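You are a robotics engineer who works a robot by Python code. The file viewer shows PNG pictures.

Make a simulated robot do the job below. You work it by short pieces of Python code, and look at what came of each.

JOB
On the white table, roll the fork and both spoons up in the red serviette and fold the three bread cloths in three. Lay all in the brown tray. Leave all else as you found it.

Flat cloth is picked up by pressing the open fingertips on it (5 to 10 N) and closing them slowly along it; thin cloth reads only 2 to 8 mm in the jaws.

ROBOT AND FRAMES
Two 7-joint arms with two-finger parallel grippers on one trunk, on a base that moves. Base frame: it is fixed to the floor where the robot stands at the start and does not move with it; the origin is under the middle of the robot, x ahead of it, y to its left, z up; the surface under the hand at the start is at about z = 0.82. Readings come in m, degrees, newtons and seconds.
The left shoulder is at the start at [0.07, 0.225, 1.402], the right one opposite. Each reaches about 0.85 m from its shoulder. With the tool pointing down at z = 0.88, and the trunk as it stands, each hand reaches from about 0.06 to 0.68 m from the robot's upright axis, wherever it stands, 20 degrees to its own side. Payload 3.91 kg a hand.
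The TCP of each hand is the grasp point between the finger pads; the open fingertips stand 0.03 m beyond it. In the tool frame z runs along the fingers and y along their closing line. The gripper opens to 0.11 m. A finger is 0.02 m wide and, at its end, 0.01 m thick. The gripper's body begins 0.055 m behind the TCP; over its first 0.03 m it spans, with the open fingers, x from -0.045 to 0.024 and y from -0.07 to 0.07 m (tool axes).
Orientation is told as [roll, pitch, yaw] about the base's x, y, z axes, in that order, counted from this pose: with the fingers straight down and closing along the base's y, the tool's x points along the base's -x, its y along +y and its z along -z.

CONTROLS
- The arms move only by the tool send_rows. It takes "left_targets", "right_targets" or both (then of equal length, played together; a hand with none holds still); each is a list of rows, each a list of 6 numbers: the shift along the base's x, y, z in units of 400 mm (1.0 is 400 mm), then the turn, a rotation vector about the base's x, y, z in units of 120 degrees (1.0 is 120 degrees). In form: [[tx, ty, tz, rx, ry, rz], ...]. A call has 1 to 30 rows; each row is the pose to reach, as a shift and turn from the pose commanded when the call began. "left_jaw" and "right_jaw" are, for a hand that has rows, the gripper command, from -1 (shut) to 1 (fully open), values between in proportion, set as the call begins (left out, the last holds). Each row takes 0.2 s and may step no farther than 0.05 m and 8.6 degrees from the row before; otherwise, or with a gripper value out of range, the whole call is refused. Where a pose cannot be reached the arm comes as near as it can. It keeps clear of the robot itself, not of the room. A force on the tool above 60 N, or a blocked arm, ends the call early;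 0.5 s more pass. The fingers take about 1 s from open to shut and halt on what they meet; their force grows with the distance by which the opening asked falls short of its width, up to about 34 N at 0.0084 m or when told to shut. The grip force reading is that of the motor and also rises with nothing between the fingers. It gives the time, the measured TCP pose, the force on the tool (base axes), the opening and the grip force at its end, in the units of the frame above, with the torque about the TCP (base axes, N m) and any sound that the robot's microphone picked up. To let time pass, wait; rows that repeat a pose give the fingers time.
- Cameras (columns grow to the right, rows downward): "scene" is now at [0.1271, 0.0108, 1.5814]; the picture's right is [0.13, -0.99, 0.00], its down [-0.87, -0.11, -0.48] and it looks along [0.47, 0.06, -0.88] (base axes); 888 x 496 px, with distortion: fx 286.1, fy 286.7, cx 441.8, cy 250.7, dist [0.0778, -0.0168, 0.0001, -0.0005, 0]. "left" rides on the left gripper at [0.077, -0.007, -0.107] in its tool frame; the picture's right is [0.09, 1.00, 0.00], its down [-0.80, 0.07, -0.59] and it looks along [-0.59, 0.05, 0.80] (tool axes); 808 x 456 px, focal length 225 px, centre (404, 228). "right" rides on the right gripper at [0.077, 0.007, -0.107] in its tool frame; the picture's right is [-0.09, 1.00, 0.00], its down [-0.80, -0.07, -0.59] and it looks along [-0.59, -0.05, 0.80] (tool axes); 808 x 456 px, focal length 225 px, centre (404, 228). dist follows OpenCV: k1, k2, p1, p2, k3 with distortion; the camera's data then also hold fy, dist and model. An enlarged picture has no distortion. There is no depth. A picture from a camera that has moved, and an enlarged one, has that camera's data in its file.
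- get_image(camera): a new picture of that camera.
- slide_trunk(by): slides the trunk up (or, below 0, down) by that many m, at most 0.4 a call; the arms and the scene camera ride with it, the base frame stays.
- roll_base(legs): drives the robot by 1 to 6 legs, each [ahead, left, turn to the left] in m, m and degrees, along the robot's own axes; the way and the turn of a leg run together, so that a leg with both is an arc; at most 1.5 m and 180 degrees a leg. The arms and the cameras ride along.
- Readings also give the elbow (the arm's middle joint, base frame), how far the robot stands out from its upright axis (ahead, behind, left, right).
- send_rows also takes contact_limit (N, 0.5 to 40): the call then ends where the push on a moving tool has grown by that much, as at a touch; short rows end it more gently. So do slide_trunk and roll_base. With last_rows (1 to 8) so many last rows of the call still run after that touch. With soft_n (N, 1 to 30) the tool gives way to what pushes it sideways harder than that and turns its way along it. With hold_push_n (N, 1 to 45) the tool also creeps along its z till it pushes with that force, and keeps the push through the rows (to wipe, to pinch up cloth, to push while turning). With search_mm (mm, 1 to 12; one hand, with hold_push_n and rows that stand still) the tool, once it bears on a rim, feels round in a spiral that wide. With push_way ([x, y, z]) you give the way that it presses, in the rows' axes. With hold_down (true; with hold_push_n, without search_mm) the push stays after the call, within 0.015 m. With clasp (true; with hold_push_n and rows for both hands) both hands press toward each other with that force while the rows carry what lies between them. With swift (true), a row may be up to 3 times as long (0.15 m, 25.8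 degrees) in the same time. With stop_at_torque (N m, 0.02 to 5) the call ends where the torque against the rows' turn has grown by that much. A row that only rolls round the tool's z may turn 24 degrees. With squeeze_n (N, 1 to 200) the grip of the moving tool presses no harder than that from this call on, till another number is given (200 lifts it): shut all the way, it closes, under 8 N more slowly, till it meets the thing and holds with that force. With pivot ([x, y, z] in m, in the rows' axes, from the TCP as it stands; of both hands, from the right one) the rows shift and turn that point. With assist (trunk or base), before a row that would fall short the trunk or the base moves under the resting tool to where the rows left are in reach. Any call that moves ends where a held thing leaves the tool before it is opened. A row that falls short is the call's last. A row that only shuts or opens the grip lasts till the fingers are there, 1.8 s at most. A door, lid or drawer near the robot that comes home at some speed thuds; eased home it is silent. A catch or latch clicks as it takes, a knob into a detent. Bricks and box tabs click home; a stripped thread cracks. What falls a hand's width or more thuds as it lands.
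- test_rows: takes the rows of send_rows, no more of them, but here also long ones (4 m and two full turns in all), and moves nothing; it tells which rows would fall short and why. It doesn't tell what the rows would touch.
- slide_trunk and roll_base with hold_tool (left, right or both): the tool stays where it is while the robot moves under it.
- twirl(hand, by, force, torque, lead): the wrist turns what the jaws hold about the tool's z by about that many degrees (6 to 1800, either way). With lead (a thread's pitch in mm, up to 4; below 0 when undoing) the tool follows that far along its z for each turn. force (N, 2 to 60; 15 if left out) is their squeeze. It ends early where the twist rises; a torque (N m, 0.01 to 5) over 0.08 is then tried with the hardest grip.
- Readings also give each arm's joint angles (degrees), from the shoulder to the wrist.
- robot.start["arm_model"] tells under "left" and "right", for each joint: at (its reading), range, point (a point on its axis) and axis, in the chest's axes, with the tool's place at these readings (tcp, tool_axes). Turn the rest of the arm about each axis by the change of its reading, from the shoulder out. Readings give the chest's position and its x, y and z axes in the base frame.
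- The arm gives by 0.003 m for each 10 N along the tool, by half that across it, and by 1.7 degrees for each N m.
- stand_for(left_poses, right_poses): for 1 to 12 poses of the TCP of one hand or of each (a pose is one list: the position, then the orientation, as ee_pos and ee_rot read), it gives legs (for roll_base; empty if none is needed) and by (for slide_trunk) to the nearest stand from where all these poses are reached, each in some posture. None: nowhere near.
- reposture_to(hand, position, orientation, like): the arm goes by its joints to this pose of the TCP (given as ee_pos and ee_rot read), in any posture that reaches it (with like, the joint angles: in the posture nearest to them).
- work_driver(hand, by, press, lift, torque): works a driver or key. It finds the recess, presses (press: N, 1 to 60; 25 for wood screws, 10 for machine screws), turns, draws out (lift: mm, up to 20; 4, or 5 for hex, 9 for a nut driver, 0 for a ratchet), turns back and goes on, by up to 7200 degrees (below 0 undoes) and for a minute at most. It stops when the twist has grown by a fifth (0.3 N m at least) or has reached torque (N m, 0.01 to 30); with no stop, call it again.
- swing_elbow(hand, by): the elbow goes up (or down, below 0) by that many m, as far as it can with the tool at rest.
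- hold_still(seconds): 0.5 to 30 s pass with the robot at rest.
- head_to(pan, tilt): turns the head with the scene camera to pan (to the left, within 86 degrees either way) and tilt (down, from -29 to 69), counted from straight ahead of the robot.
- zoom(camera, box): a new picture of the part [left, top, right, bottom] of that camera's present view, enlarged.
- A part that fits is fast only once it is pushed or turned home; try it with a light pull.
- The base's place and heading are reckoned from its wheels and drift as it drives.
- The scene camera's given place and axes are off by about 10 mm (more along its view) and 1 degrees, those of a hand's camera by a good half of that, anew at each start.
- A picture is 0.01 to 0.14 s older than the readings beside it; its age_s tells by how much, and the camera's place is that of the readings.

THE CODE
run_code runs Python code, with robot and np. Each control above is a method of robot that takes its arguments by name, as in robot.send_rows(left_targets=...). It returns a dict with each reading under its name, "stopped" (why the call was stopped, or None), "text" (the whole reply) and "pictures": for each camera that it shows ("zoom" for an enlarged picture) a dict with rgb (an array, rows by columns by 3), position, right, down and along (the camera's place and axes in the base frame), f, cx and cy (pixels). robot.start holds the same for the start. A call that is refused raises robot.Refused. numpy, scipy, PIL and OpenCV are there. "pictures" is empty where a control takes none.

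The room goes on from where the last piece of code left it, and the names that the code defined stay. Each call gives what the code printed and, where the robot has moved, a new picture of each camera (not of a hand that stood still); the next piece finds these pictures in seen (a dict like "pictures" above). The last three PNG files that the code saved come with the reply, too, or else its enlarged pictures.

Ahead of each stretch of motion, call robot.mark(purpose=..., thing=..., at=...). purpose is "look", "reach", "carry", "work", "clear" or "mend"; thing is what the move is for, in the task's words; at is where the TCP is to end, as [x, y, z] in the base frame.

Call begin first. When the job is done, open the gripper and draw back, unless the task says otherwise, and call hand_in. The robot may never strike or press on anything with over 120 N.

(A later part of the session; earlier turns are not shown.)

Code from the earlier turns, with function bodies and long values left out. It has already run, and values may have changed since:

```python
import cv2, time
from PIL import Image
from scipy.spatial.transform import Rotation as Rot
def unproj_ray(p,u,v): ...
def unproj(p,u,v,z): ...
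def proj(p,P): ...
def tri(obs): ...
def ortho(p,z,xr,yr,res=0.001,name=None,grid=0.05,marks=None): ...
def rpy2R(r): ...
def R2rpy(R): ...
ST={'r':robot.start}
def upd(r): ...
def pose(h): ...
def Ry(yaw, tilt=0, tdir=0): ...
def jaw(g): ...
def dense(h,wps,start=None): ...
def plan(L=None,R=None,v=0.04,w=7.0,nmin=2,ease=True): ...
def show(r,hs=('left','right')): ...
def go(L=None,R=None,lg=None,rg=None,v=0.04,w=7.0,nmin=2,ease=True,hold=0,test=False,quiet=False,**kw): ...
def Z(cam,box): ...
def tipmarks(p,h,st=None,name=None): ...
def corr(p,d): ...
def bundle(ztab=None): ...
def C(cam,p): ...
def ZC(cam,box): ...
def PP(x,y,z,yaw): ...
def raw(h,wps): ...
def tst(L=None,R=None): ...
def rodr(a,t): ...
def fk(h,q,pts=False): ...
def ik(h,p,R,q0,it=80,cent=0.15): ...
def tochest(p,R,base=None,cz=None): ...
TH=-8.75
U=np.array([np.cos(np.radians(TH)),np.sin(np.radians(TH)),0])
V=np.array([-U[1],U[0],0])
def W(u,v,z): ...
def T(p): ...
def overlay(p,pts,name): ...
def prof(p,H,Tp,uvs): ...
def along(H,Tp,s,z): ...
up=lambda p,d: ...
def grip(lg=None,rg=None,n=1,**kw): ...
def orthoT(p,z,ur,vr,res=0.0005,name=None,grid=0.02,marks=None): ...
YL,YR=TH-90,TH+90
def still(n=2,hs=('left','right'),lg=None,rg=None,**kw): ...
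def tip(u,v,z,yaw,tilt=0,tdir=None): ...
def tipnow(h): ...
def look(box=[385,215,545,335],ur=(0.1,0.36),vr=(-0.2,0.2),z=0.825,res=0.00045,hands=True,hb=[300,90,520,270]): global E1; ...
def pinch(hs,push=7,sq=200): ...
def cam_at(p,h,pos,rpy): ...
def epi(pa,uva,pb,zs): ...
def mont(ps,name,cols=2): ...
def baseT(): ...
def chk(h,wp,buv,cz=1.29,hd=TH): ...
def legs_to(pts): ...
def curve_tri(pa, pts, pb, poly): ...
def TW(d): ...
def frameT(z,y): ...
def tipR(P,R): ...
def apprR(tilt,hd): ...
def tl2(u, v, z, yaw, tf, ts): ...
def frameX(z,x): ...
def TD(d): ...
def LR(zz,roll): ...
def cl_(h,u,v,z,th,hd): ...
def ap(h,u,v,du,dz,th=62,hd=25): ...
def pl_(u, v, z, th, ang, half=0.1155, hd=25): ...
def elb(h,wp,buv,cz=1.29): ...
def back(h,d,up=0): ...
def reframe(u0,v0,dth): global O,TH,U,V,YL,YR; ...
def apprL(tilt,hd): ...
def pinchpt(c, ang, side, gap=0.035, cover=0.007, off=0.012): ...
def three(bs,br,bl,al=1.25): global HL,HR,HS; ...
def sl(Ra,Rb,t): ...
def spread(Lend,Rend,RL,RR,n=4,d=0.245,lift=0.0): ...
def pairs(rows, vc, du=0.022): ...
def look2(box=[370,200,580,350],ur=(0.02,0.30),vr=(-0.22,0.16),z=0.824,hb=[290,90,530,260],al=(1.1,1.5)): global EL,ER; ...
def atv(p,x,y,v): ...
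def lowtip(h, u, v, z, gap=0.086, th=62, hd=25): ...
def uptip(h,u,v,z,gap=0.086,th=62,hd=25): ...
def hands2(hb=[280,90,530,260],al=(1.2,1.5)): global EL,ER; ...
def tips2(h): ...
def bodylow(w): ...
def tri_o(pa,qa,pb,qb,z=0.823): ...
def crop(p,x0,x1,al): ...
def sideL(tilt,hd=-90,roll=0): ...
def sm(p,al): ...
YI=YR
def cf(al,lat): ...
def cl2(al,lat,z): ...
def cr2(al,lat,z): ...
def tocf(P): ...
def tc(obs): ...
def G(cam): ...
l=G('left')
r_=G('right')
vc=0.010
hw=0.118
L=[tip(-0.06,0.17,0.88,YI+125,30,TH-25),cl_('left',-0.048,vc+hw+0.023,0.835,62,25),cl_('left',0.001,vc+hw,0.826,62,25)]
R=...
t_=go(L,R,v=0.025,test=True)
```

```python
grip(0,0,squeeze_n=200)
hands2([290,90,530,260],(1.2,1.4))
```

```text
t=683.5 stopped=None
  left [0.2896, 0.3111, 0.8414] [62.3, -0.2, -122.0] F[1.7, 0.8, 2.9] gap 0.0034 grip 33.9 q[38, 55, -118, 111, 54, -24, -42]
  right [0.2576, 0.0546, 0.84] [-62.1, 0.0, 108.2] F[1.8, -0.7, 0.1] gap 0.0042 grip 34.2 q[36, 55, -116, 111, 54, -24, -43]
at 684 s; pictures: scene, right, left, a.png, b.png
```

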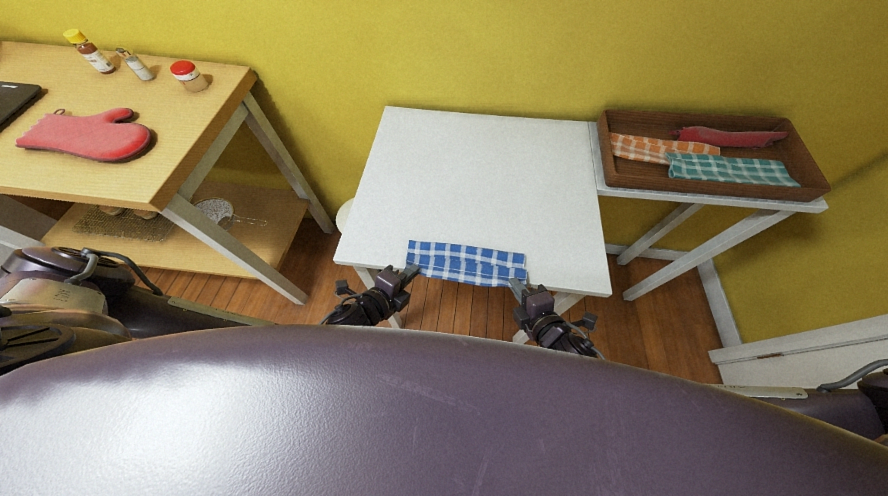

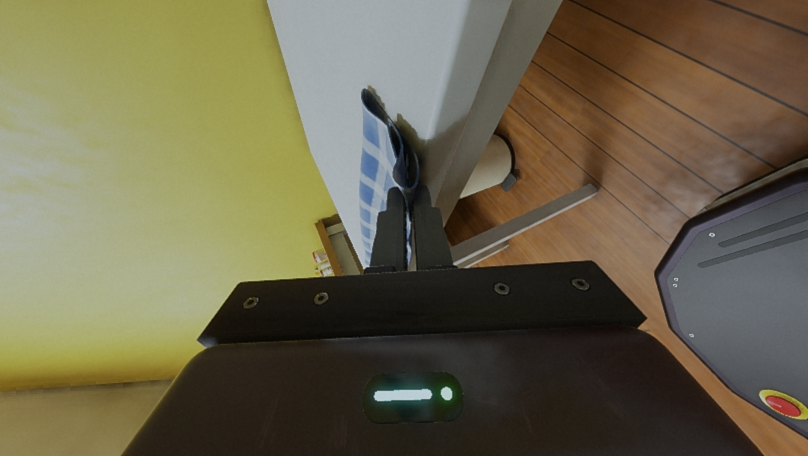

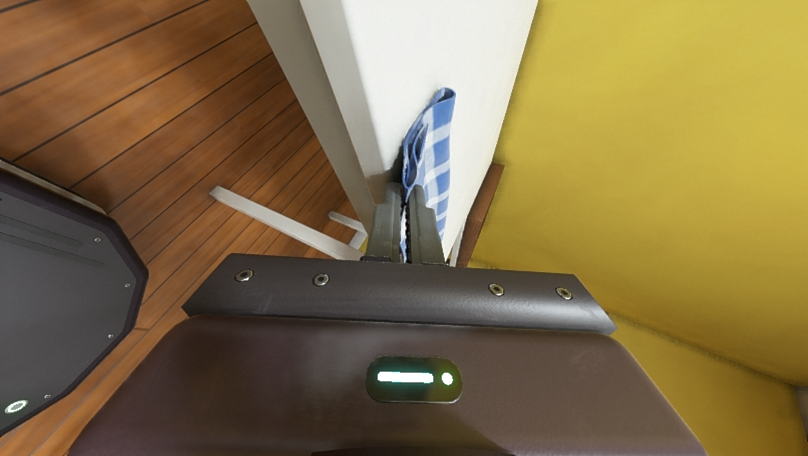

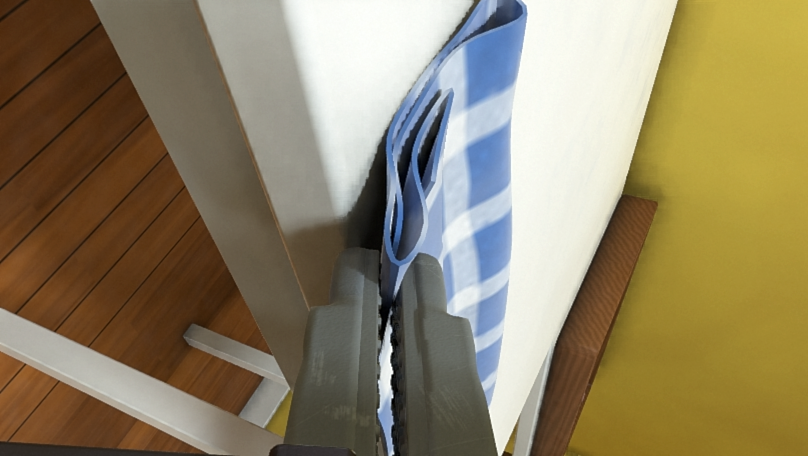

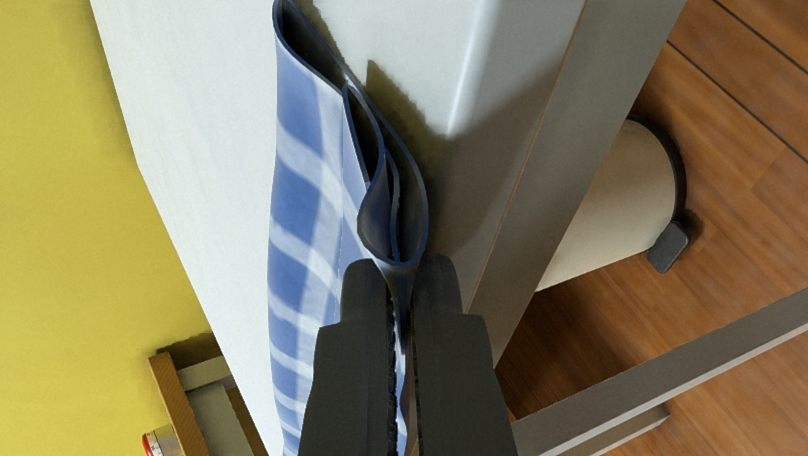

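```python
hw=0.1175
wp=[pl_(0.002,vc,0.85,62,0,hw),pl_(0.03,vc,0.93,55,0,hw),pl_(0.125,vc,1.0,35,0,hw)]
L=[w[0] for w in wp];R=[w[1] for w in wp]
t_=go(L,R,v=0.025,test=True)
if 'every row' in t_['text']:
    robot.mark(purpose='carry',thing='blue bread cloth',at=[float(x) for x in pl_(0.385,-0.515,0.846,25,0,hw)[0][0]])
    go(L,R,v=0.025)
    print(tipnow('left'),tipnow('right'))
    hands2([250,40,560,260],(1.2,1.4))
```

```text
11 rows: every row is in reach
t=686.8 stopped=None
  left [0.4194, 0.291, 1.022] [34.9, 0.2, -122.0] F[-0.3, 1.6, 1.5] gap 0.0034 grip 34.0 q[79, 54, -87, 119, -57, -29, 29]
  right [0.3896, 0.043, 1.0236] [-35.0, -0.1, 108.0] F[1.1, -1.6, 1.4] gap 0.0042 grip 33.7 q[79, 55, -86, 120, -58, -29, 29]
  >> left joints allow a turn about the tool's z of: [210.0, -150.0] | right joints allow a turn about the tool's z of: [150.0, -210.0] (20s real)
[0.1249 0.1277 0.9974] [ 0.1253 -0.1076  0.999 ]
at 687 s; pictures: scene, right, left, a.png, b.png
```

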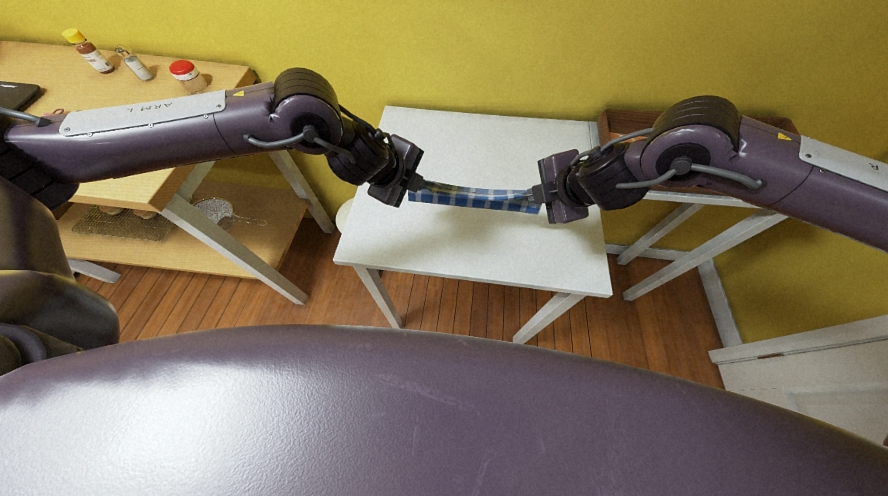

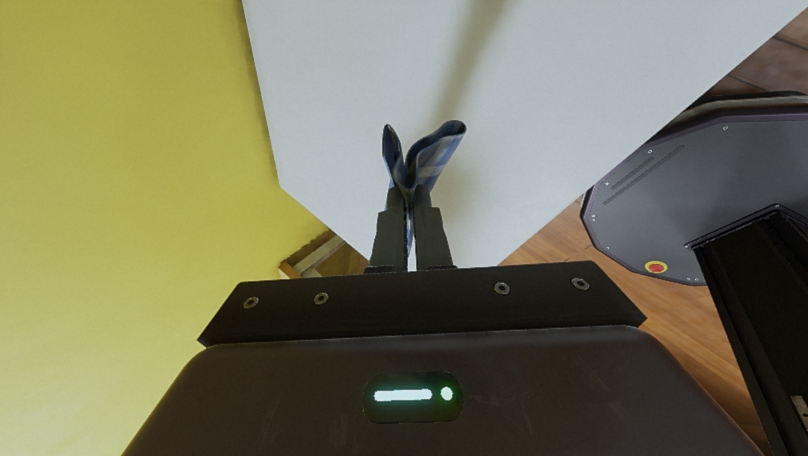

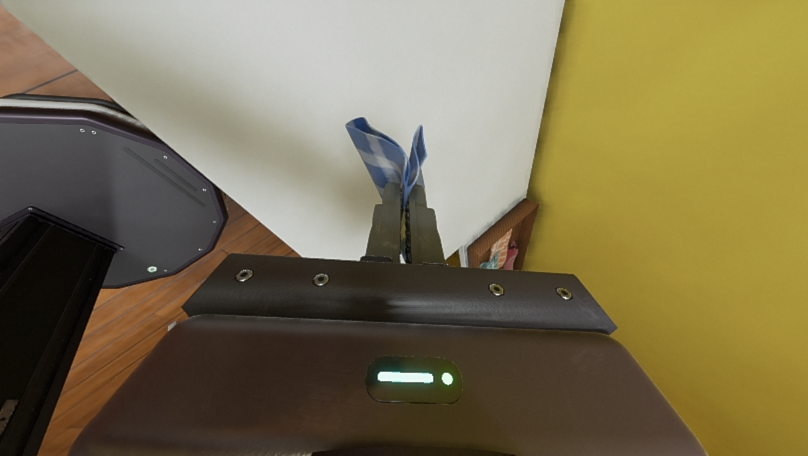

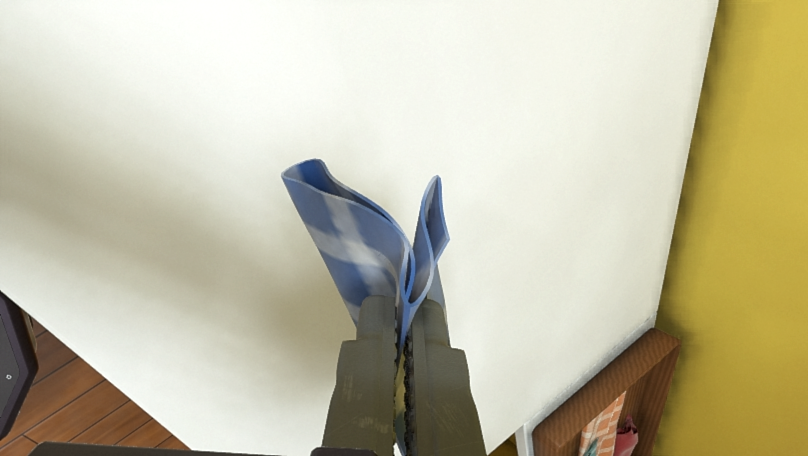

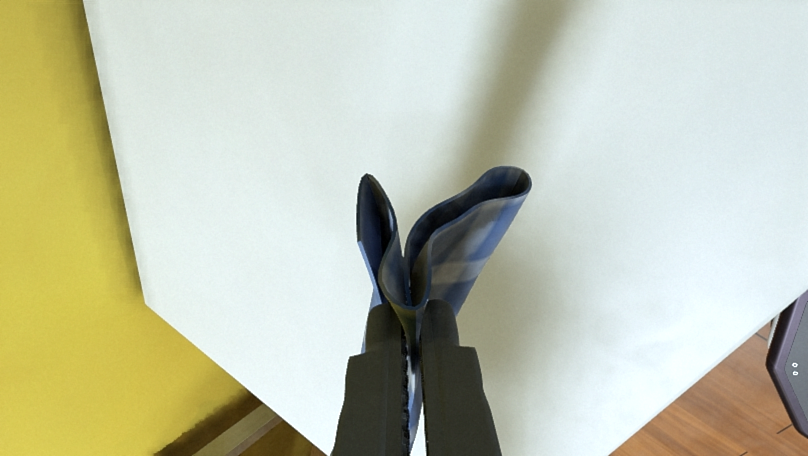

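```python
hands2([350,105,470,215],(1.3,2.0))
E1=ZC('scene',[390,150,570,250]);Image.fromarray(E1['rgb']).save('s.png')
```

```text
at 687 s; pictures: a.png, b.png, s.png
```

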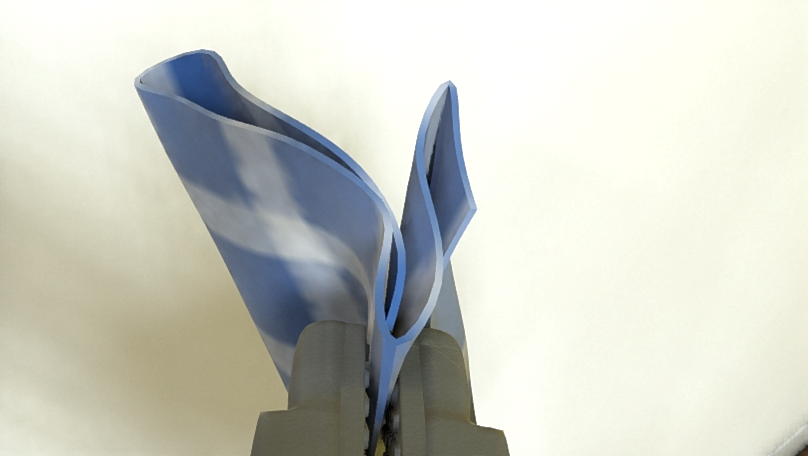

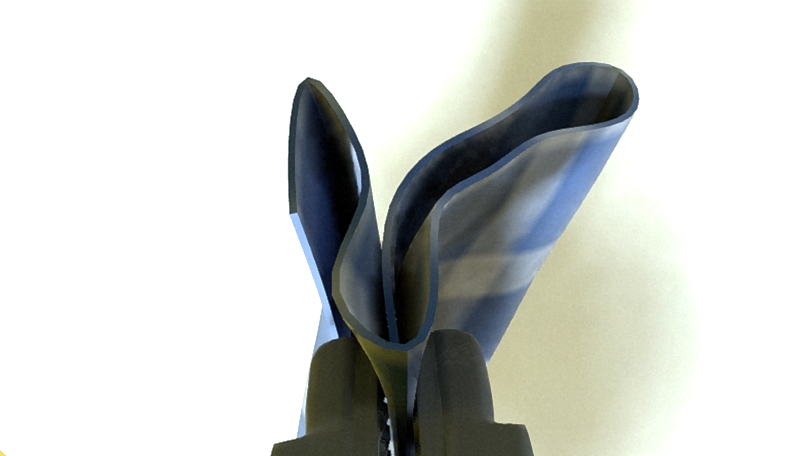

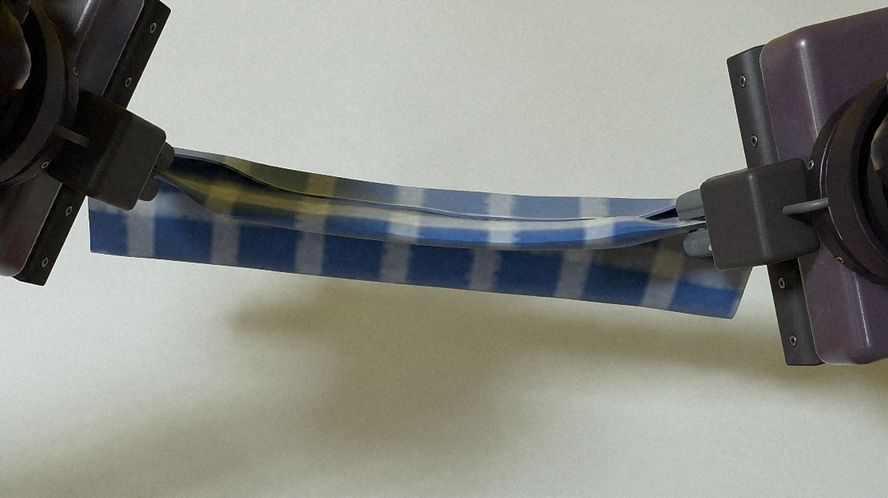

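```python
def pp_(u,v,z,th,half=0.1175,inn=22,ang=0):
    out=[]
    a=np.radians(ang);dv=np.array([-np.sin(a),np.cos(a)])*half
    for s,Y in ((1,YL),(-1,YR)):
        R=Ry(Y,inn,TH-s*90)
        R=Rot.from_rotvec(np.cross([0,0,-1.],U)*np.radians(th)).as_matrix()@R
        R=Rot.from_euler('z',ang,degrees=True).as_matrix()@R
        out.append((W(u+s*dv[0],v+s*dv[1],z)-0.03*R[:,2],R))
    return out
wl,wr=pp_(0.125,vc,1.0,-15,0.118)
print(np.degrees(Rot.from_matrix(wl[1]@pose('left')[1].T).magnitude()))
print([ (wl[1][:,i]@U,wl[1][:,i]@V,wl[1][2,i]) for i in range(3)])
t_=go([wl],[wr],test=True)
if 'every row' in t_['text']:
    robot.mark(purpose='work',thing='blue bread cloth',at=[float(x) for x in wl[0]])
    go([wl],[wr],hold=2)
    hands2([340,95,480,215],(1.2,1.7))
    E1=ZC('scene',[390,150,570,250]);Image.fromarray(E1['rgb']).save('s.png')
```

```text
57.789539379368385
[(np.float64(-0.09695532079701474), np.float64(0.9271838545667874), np.float64(-0.36184218327859785)), (np.float64(0.9659258262890684), np.float64(1.705322470518862e-16), np.float64(-0.25881904510252085)), (np.float64(-0.2399728398734504), np.float64(-0.37460659341591207), np.float64(-0.8955908308443074))]
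10 rows: every row is in reach
t=690.5 stopped=None
  left [0.4428, 0.2927, 1.0275] [-16.1, -21.3, -91.0] F[1.2, 3.2, 1.6] gap 0.0034 grip 34.4 q[95, 32, -102, 74, -77, 32, 46]
  right [0.4103, 0.0364, 1.0266] [16.1, -20.8, 77.1] F[1.2, 1.6, 1.4] gap 0.0038 grip 33.9 q[95, 33, -102, 75, -77, 32, 47]
  >> left joints allow a turn about the tool's z of: [240.0, -130.0] | right joints allow a turn about the tool's z of: [130.0, -240.0] (16s real)
at 691 s; pictures: scene, right, left, a.png, b.png, s.png
```

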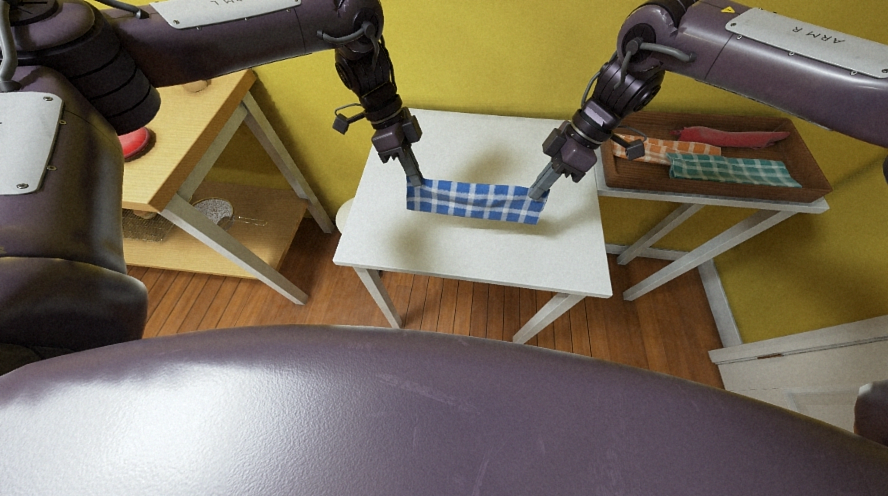

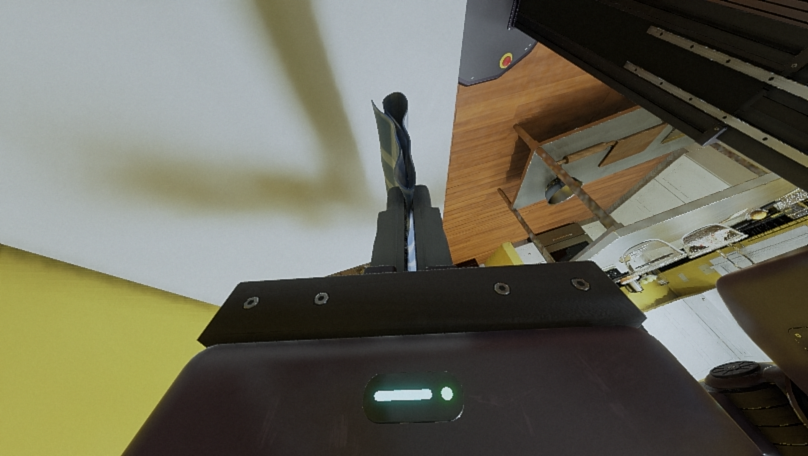

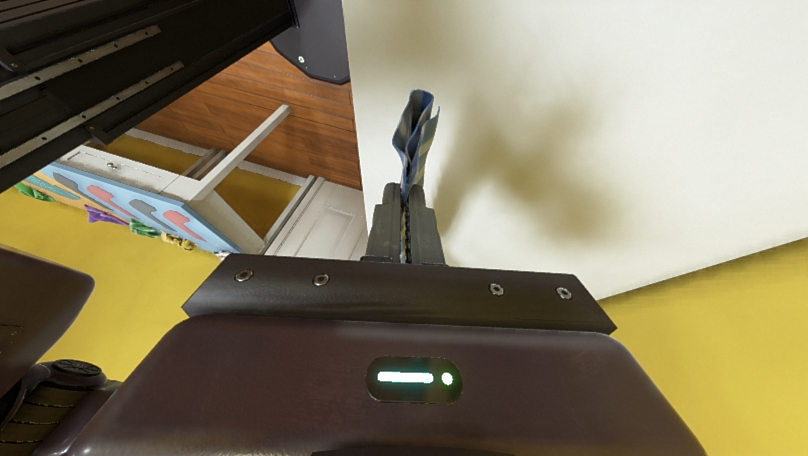

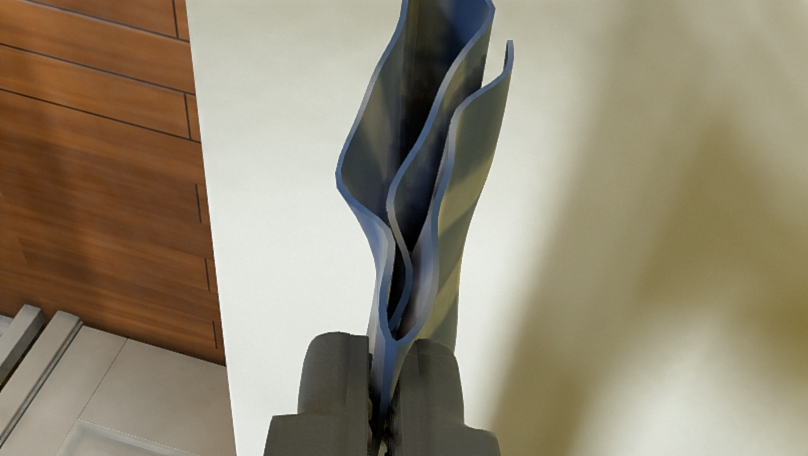

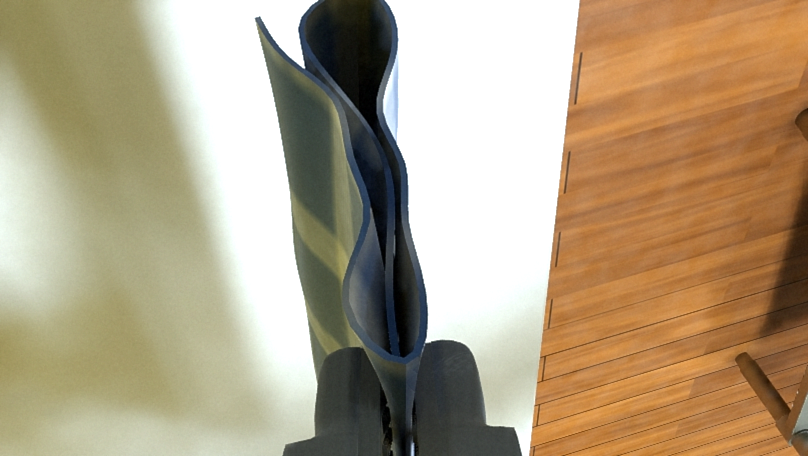

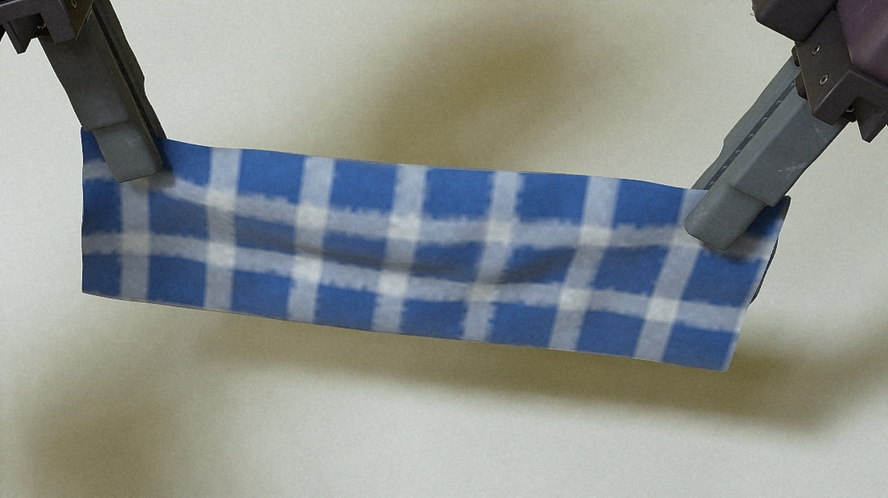

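```python
print([l for l in ST['r']['text'].split('\n') if 'stands' in l or 'elbow' in l or 'chest pos' in l or 'trunk' in l or 'head' in l])
print(baseT())
p=ZC('scene',[560,80,860,240]);Image.fromarray(p['rgb']).save('s.png')
orthoT(p,0.83,(0.28,0.66),(-0.92,-0.30),res=0.0007,name='o1.png');
for th,u_,z_ in ((15,0.30,1.03),(15,0.445,0.912),(25,0.385,0.846)):
    a,b=pp_(u_,-0.515,z_,th)
    print(chk('left',a,(-0.25,-0.52)),chk('right',b,(-0.25,-0.52)),bodylow(a),bodylow(b))
    a,b=pl_(u_,-0.515,z_,th,0,0.1175)
    print('   ',chk('left',a,(-0.25,-0.52)),chk('right',b,(-0.25,-0.52)),bodylow(a),bodylow(b))
```

```text
['left_elbow: [0.275, 0.554, 1.312]', 'right_elbow: [0.187, -0.179, 1.312]', 'trunk travel left (down, up): [-0.788, 0.152]', 'robot x, y, heading: [-0.0986, 0.2258, -6.7]', 'stands out: [0.64, 0.26, 0.44, 0.44]', 'chest position: [-0.0928, 0.2266, 1.2937]', 'head pan, tilt: [7.3, 61.3]']
(array([-0.397 ,  0.0075]), -6.7)
l e=0.000 a=0.0 margin 22(j5) q=[93, 53, -94, 104, -62, 4, 51] r e=0.000 a=0.0 margin 23(j5) q=[94, 45, -95, 100, -61, 4, 52] [ 0.214 -0.343  1.079] [ 0.214 -0.687  1.079]
    l e=0.000 a=0.0 margin 15(j5) q=[107, 39, -108, 101, -69, 2, 39] r e=0.000 a=0.0 margin 17(j5) q=[107, 31, -108, 97, -67, 4, 39] [ 0.2   -0.4    1.094] [ 0.2   -0.63   1.094]
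l e=0.000 a=0.0 margin 28(j5) q=[78, 26, -91, 49, -56, 10, 23] r e=0.000 a=0.0 margin 27(j5) q=[79, 16, -93, 41, -57, 12, 22] [ 0.359 -0.343  0.961] [ 0.359 -0.687  0.961]
    l e=0.000 a=0.0 margin 20(j5) q=[82, 17, -96, 45, -64, 0, 5] r e=0.000 a=0.0 margin 20(j5) q=[82, 6, -98, 34, -64, 2, 3] [ 0.345 -0.4    0.976] [ 0.345 -0.63   0.976]
l e=0.000 a=0.0 margin 43(j5) q=[60, 41, -81, 75, -41, -9, 19] r e=0.000 a=0.0 margin 42(j5) q=[62, 33, -82, 71, -42, -10, 18] [ 0.292 -0.343  0.88 ] [ 0.292 -0.687  0.88 ]
    l e=0.000 a=0.0 margin 35(j5) q=[65, 35, -85, 74, -49, -20, 5] r e=0.000 a=0.0 margin 34(j5) q=[66, 27, -86, 69, -50, -20, 4] [ 0.276 -0.396  0.893] [ 0.276 -0.634  0.893]
at 691 s; pictures: s.png, o1.png
```

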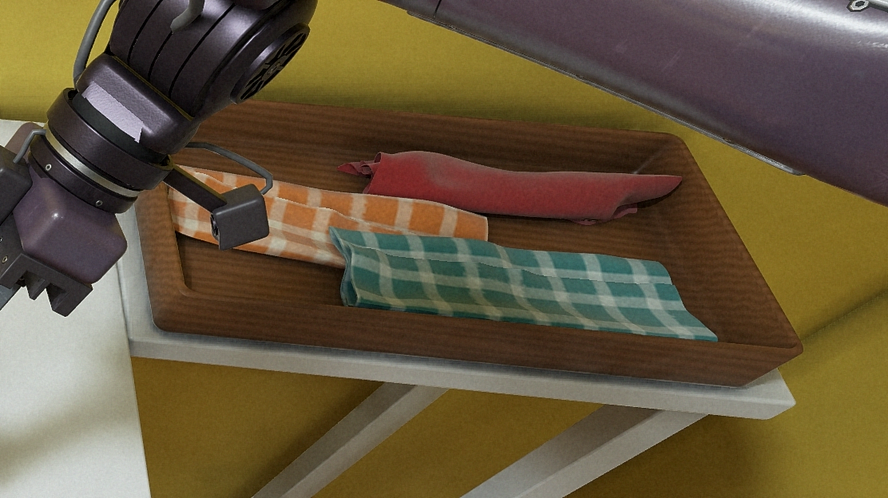

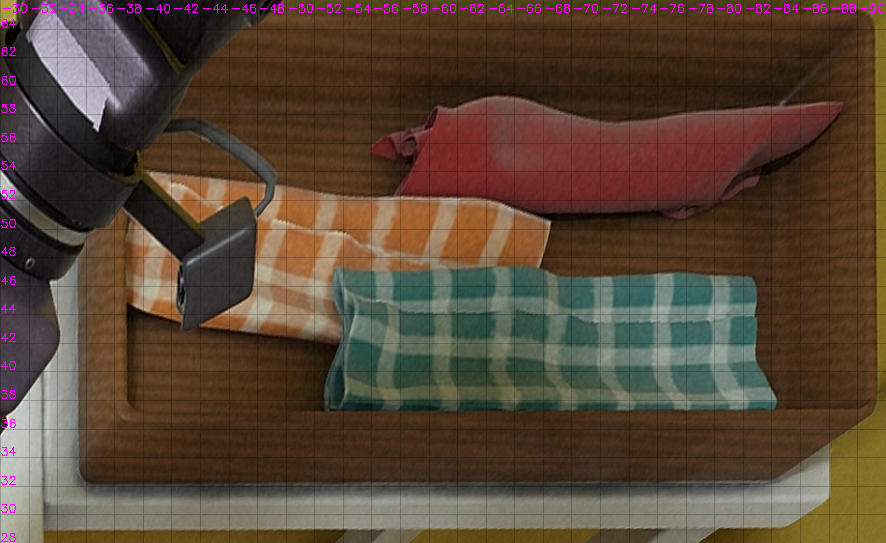

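```python
robot.mark(purpose='carry',thing='blue bread cloth',at=[float(x) for x in pp_(0.385,-0.518,0.846,25)[0][0]])
r=upd(robot.roll_base(legs=legs_to([(-0.335,-0.36),(-0.25,-0.52)])));print(r['stopped'],baseT());show(r)
print(tipnow('left'),tipnow('right'))
p=ZC('scene',[340,90,620,250]);Image.fromarray(p['rgb']).save('s.png')
orthoT(p,0.868,(0.26,0.66),(-0.90,-0.28),res=0.0007,name='o1.png');
orthoT(p,0.83,(0.26,0.66),(-0.90,-0.28),res=0.0007,name='o2.png');
```

```text
None (array([-0.255 , -0.5199]), -6.3)
t=695.0 stopped=None
  left [0.5211, -0.2465, 1.0267] [-16.2, -21.3, -90.7] F[1.0, 1.7, 1.1] gap 0.0034 grip 34.2 q[95, 32, -102, 74, -77, 32, 46]
  right [0.4915, -0.5035, 1.0265] [16.2, -21.2, 77.5] F[-0.2, 1.9, -0.1] gap 0.0038 grip 33.8 q[95, 33, -102, 75, -77, 32, 47]
[ 0.2681 -0.3976  0.9999] [ 0.2697 -0.6338  0.9996]
at 695 s; pictures: scene, right, left, s.png, o1.png, o2.png
```

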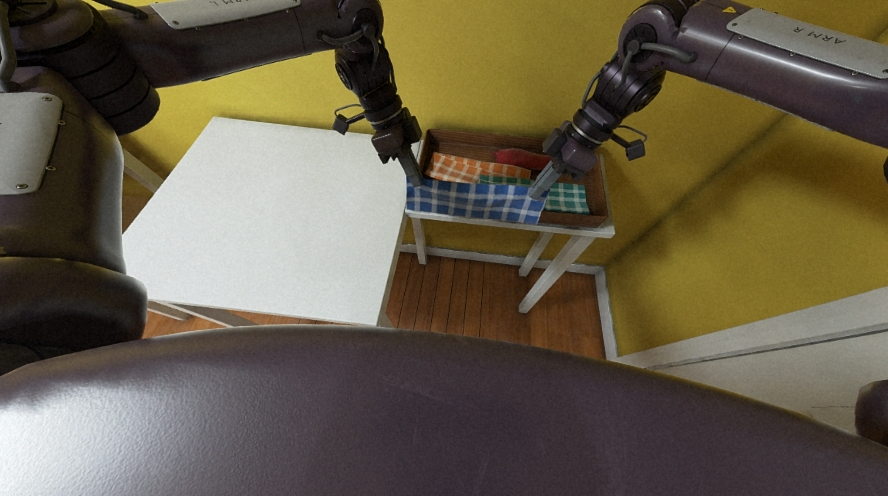

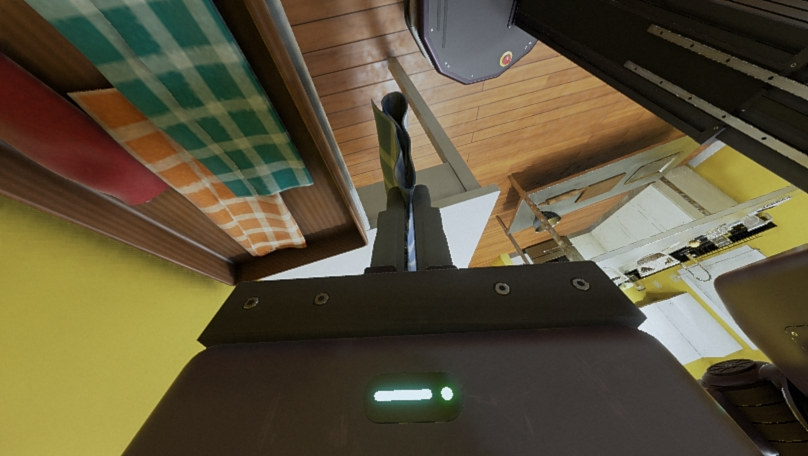

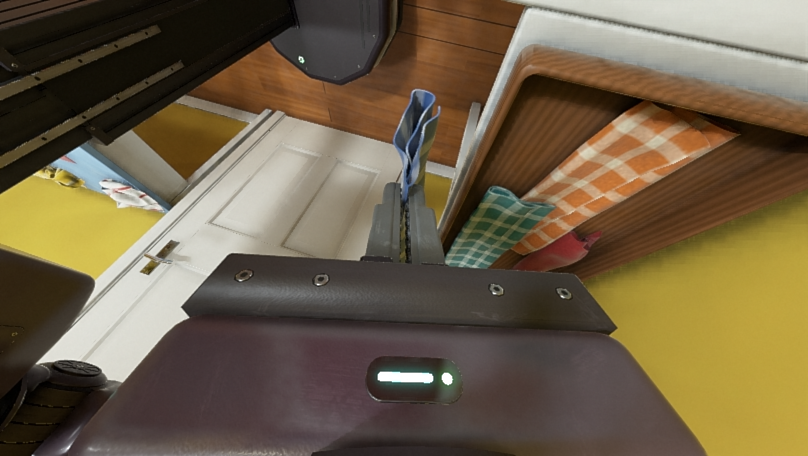

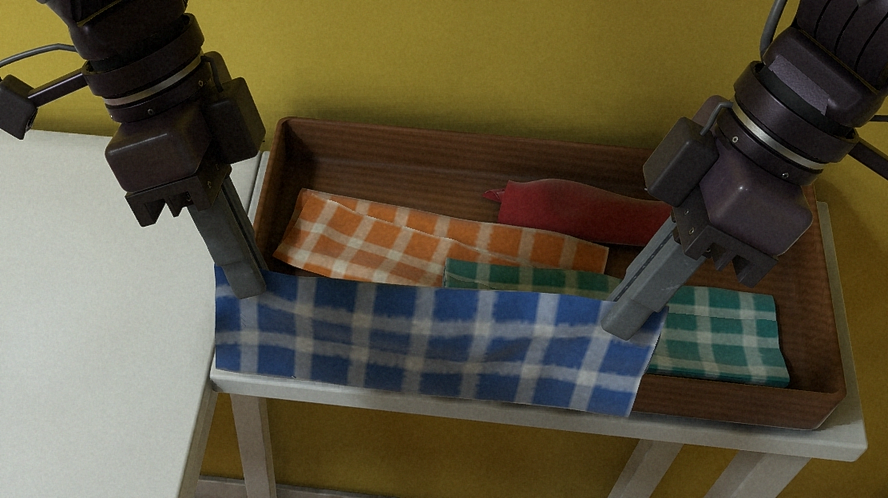

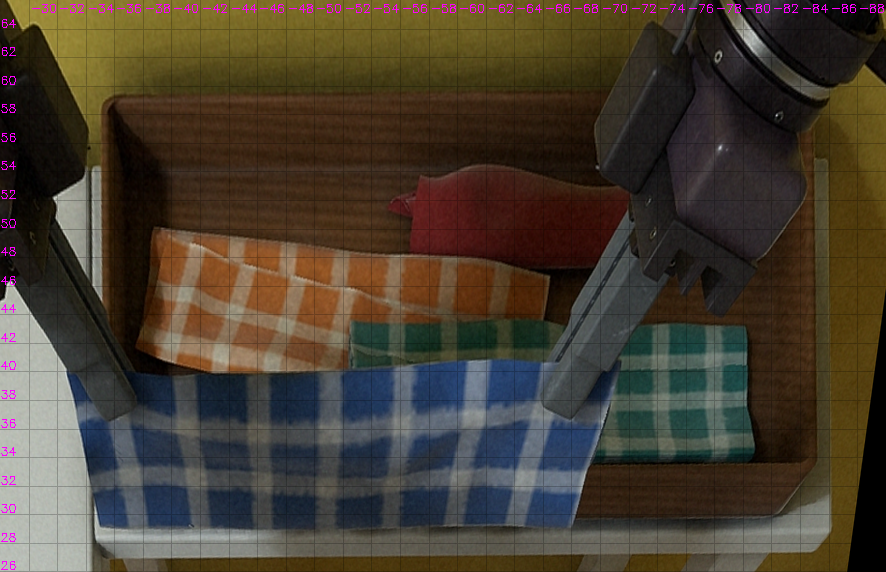

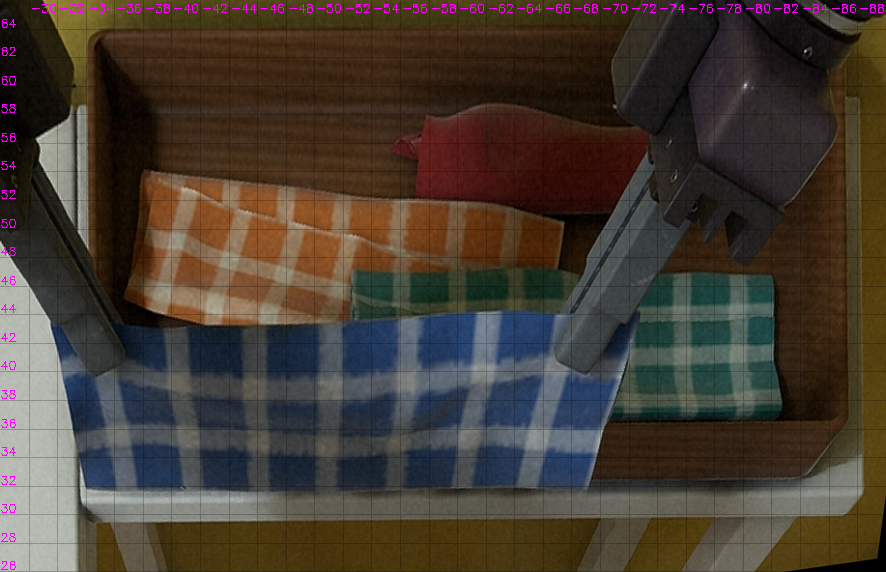

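```python
l=G('left'); r_=G('right')
a=orthoT(l,0.868,(0.28,0.56),(-0.62,-0.30),res=0.0007);b=orthoT(l,0.829,(0.28,0.56),(-0.62,-0.30),res=0.0007)
Image.fromarray(cv2.convertScaleAbs(np.hstack([a,b]),alpha=1.4)).save('a.png')
a=orthoT(r_,0.868,(0.28,0.56),(-0.76,-0.40),res=0.0008);b=orthoT(r_,0.833,(0.28,0.56),(-0.76,-0.40),res=0.0008)
Image.fromarray(cv2.convertScaleAbs(np.hstack([a,b]),alpha=1.7)).save('b.png')
# band ends relative to the tips
q=p
for nm,(x,y) in dict(tl=(215,267),bl=(214,372),tr=(668,307),br=(630,416)).items():
    o,dd=unproj_ray(q,x,y);o=T(o);dd=np.array([dd@U,dd@V,dd[2]]);t=(0.265-o[0])/dd[0];print(nm,(o+t*dd).round(3))
```

```text
tl [ 0.265 -0.372  1.018]
bl [ 0.265 -0.358  0.9  ]
tr [ 0.265 -0.659  1.026]
br [ 0.265 -0.67   0.906]
at 695 s; pictures: a.png, b.png
```

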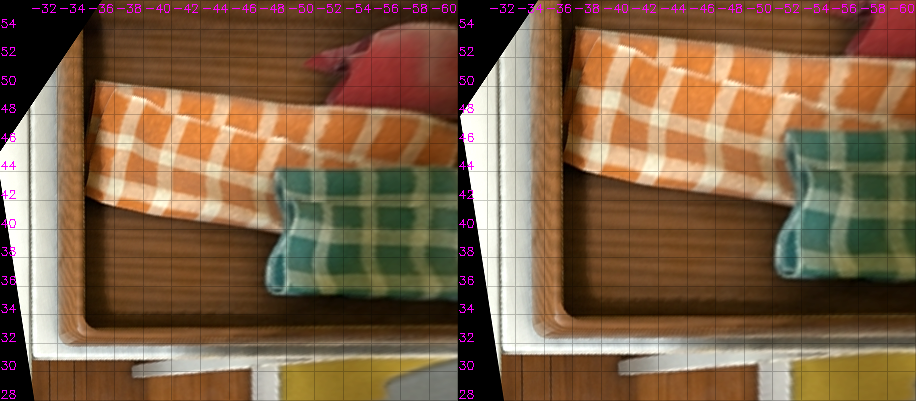

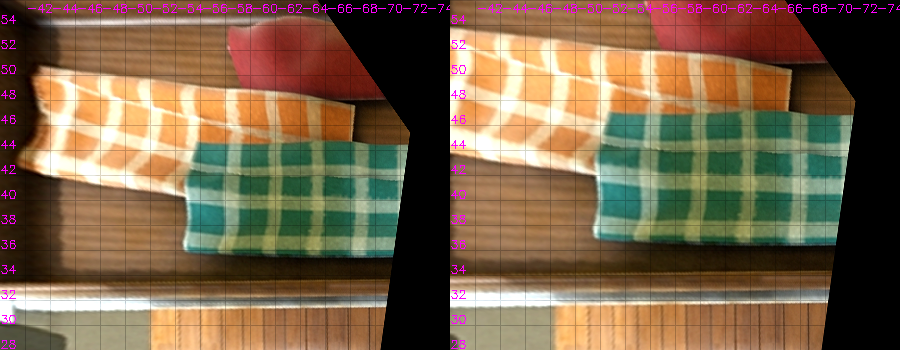

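```python
vc=-0.53;hw=0.118
def dz(w,d): return (w[0]+np.array([0,0,d]),w[1])
wp=[pp_(0.37,-0.525,0.995,10,hw),pp_(0.447,vc,0.96,20,hw),pp_(0.452,vc,0.928,22,hw),pp_(0.426,vc,0.91,24,hw),pp_(0.397,vc,0.882,25,hw),pp_(0.383,vc,0.846,25,hw)]
L=[w[0] for w in wp];R=[w[1] for w in wp[:-1]]+[dz(wp[-1][1],0.005)]
print(bodylow(L[-1]),bodylow(R[-1]))
t_=go(L,R,v=0.022,test=True)
if 'every row' in t_['text']:
    go(L,R,v=0.022)
    print(tipnow('left'),tipnow('right'))
    p=ZC('scene',[380,100,620,235]);Image.fromarray(cv2.convertScaleAbs(p['rgb'],alpha=1.3)).save('s.png')
    hands2([290,70,530,230],(1.3,1.7))
```

```text
[ 0.29  -0.358  0.88 ] [ 0.29  -0.702  0.885]
16 rows: every row is in reach
t=699.7 stopped=None
  left [0.6149, -0.2717, 0.8717] [26.6, -19.8, -106.6] F[1.0, 2.8, 1.2] gap 0.0034 grip 34.1 q[76, 34, -107, 74, -30, -2, 34]
  right [0.584, -0.5275, 0.8774] [-26.5, -20.1, 92.6] F[0.8, -0.1, 0.5] gap 0.0038 grip 33.9 q[77, 38, -106, 76, -31, -1, 32]
  >> left joints allow a turn about the tool's z of: [230.0, -240.0] | right joints allow a turn about the tool's z of: [240.0, -230.0] (23s real)
[ 0.3831 -0.4112  0.8465] [ 0.3834 -0.6463  0.8522]
at 700 s; pictures: scene, right, left, s.png, a.png, b.png
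```

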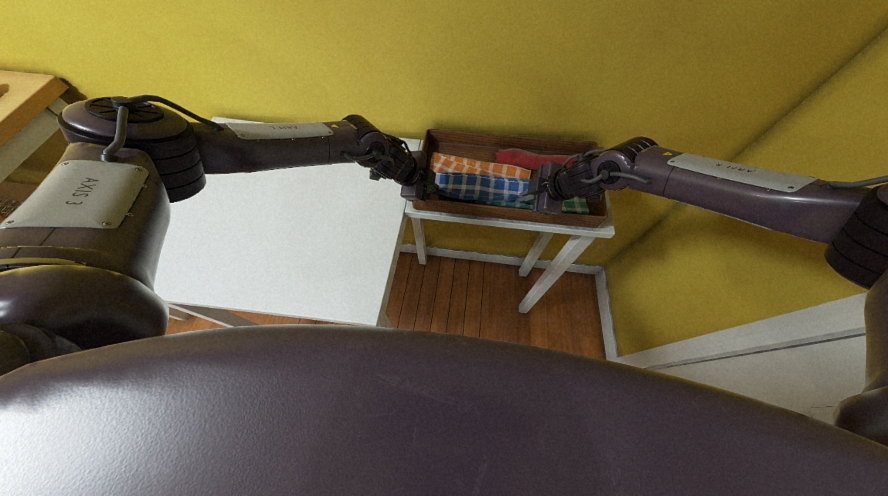

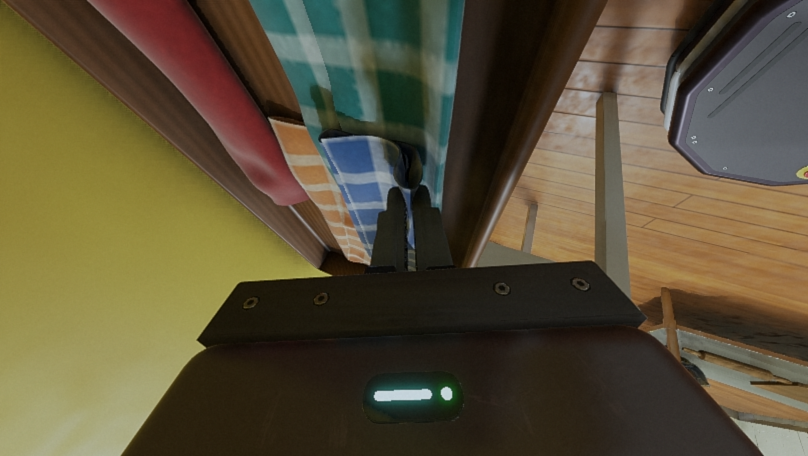

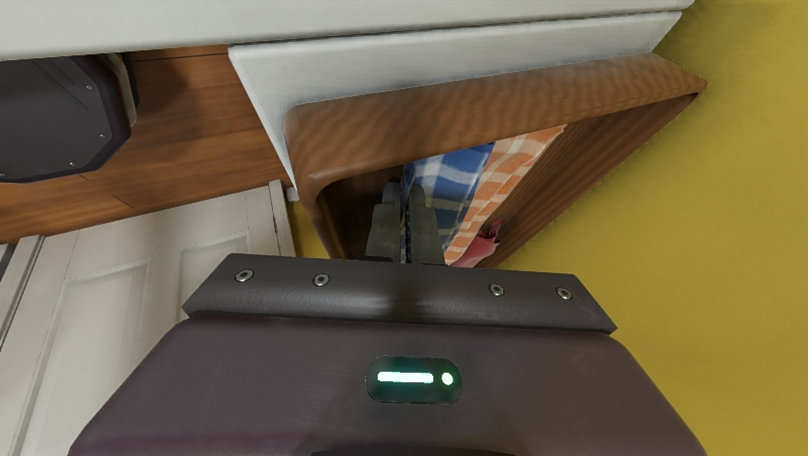

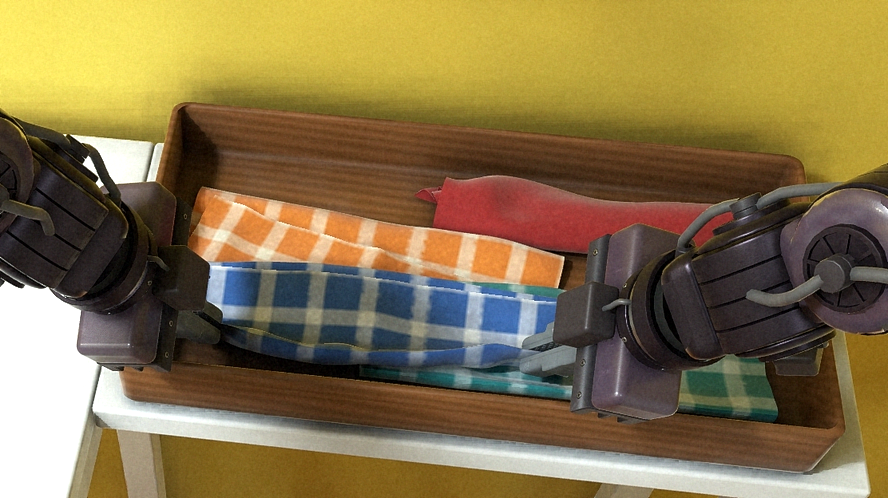

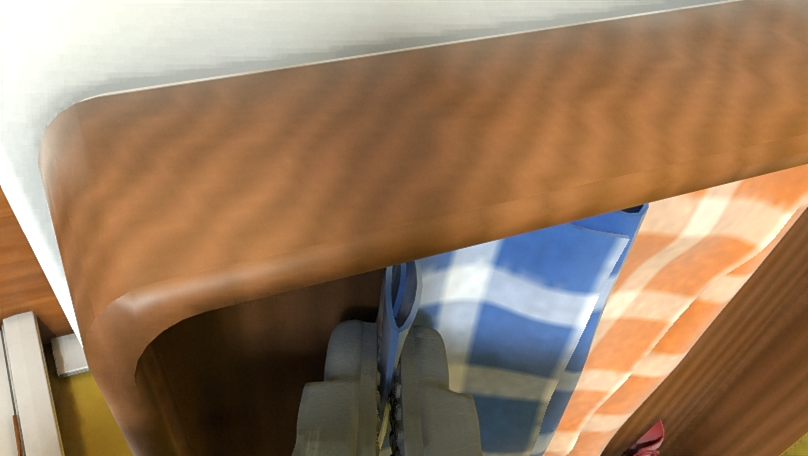

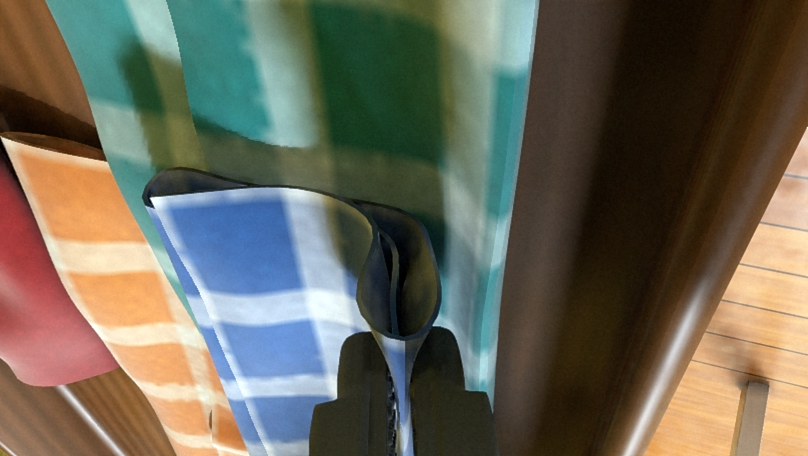

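```python
robot.mark(purpose='clear',thing='blue bread cloth',at=[float(x) for x in back('left',0.14)[0]])
grip(0.024,0.024)
go([back('left',0.033)],[back('right',0.033)],v=0.008)
p=ZC('scene',[380,100,620,235]);Image.fromarray(cv2.convertScaleAbs(p['rgb'],alpha=1.3)).save('s.png')
hands2([290,70,530,230],(1.3,1.7))
```

```text
t=700.4 stopped=None
  left [0.6152, -0.2721, 0.8718] [26.5, -19.8, -106.6] F[1.8, 2.3, 0.7] gap 0.0243 grip 0.0 q[76, 33, -107, 74, -30, -2, 34]
  right [0.584, -0.5279, 0.8773] [-27.0, -20.1, 92.8] F[1.3, 0.0, -0.1] gap 0.0236 grip 0.0 q[76, 38, -106, 76, -30, -2, 32]
t=702.0 stopped=None
  left [0.6038, -0.2583, 0.9001] [26.6, -19.9, -106.5] F[0.3, 2.5, -1.1] gap 0.0243 grip 0.2 q[79, 39, -106, 81, -33, -3, 35]
  right [0.5686, -0.5387, 0.9043] [-27.0, -20.1, 92.8] F[2.0, -1.4, 0.9] gap 0.0236 grip 0.0 q[80, 44, -108, 84, -32, -2, 34]
  >> left joints allow a turn about the tool's z of: [230.0, -230.0] | right joints allow a turn about the tool's z of: [230.0, -230.0] (9s real)
at 702 s; pictures: scene, right, left, s.png, a.png, b.png
```

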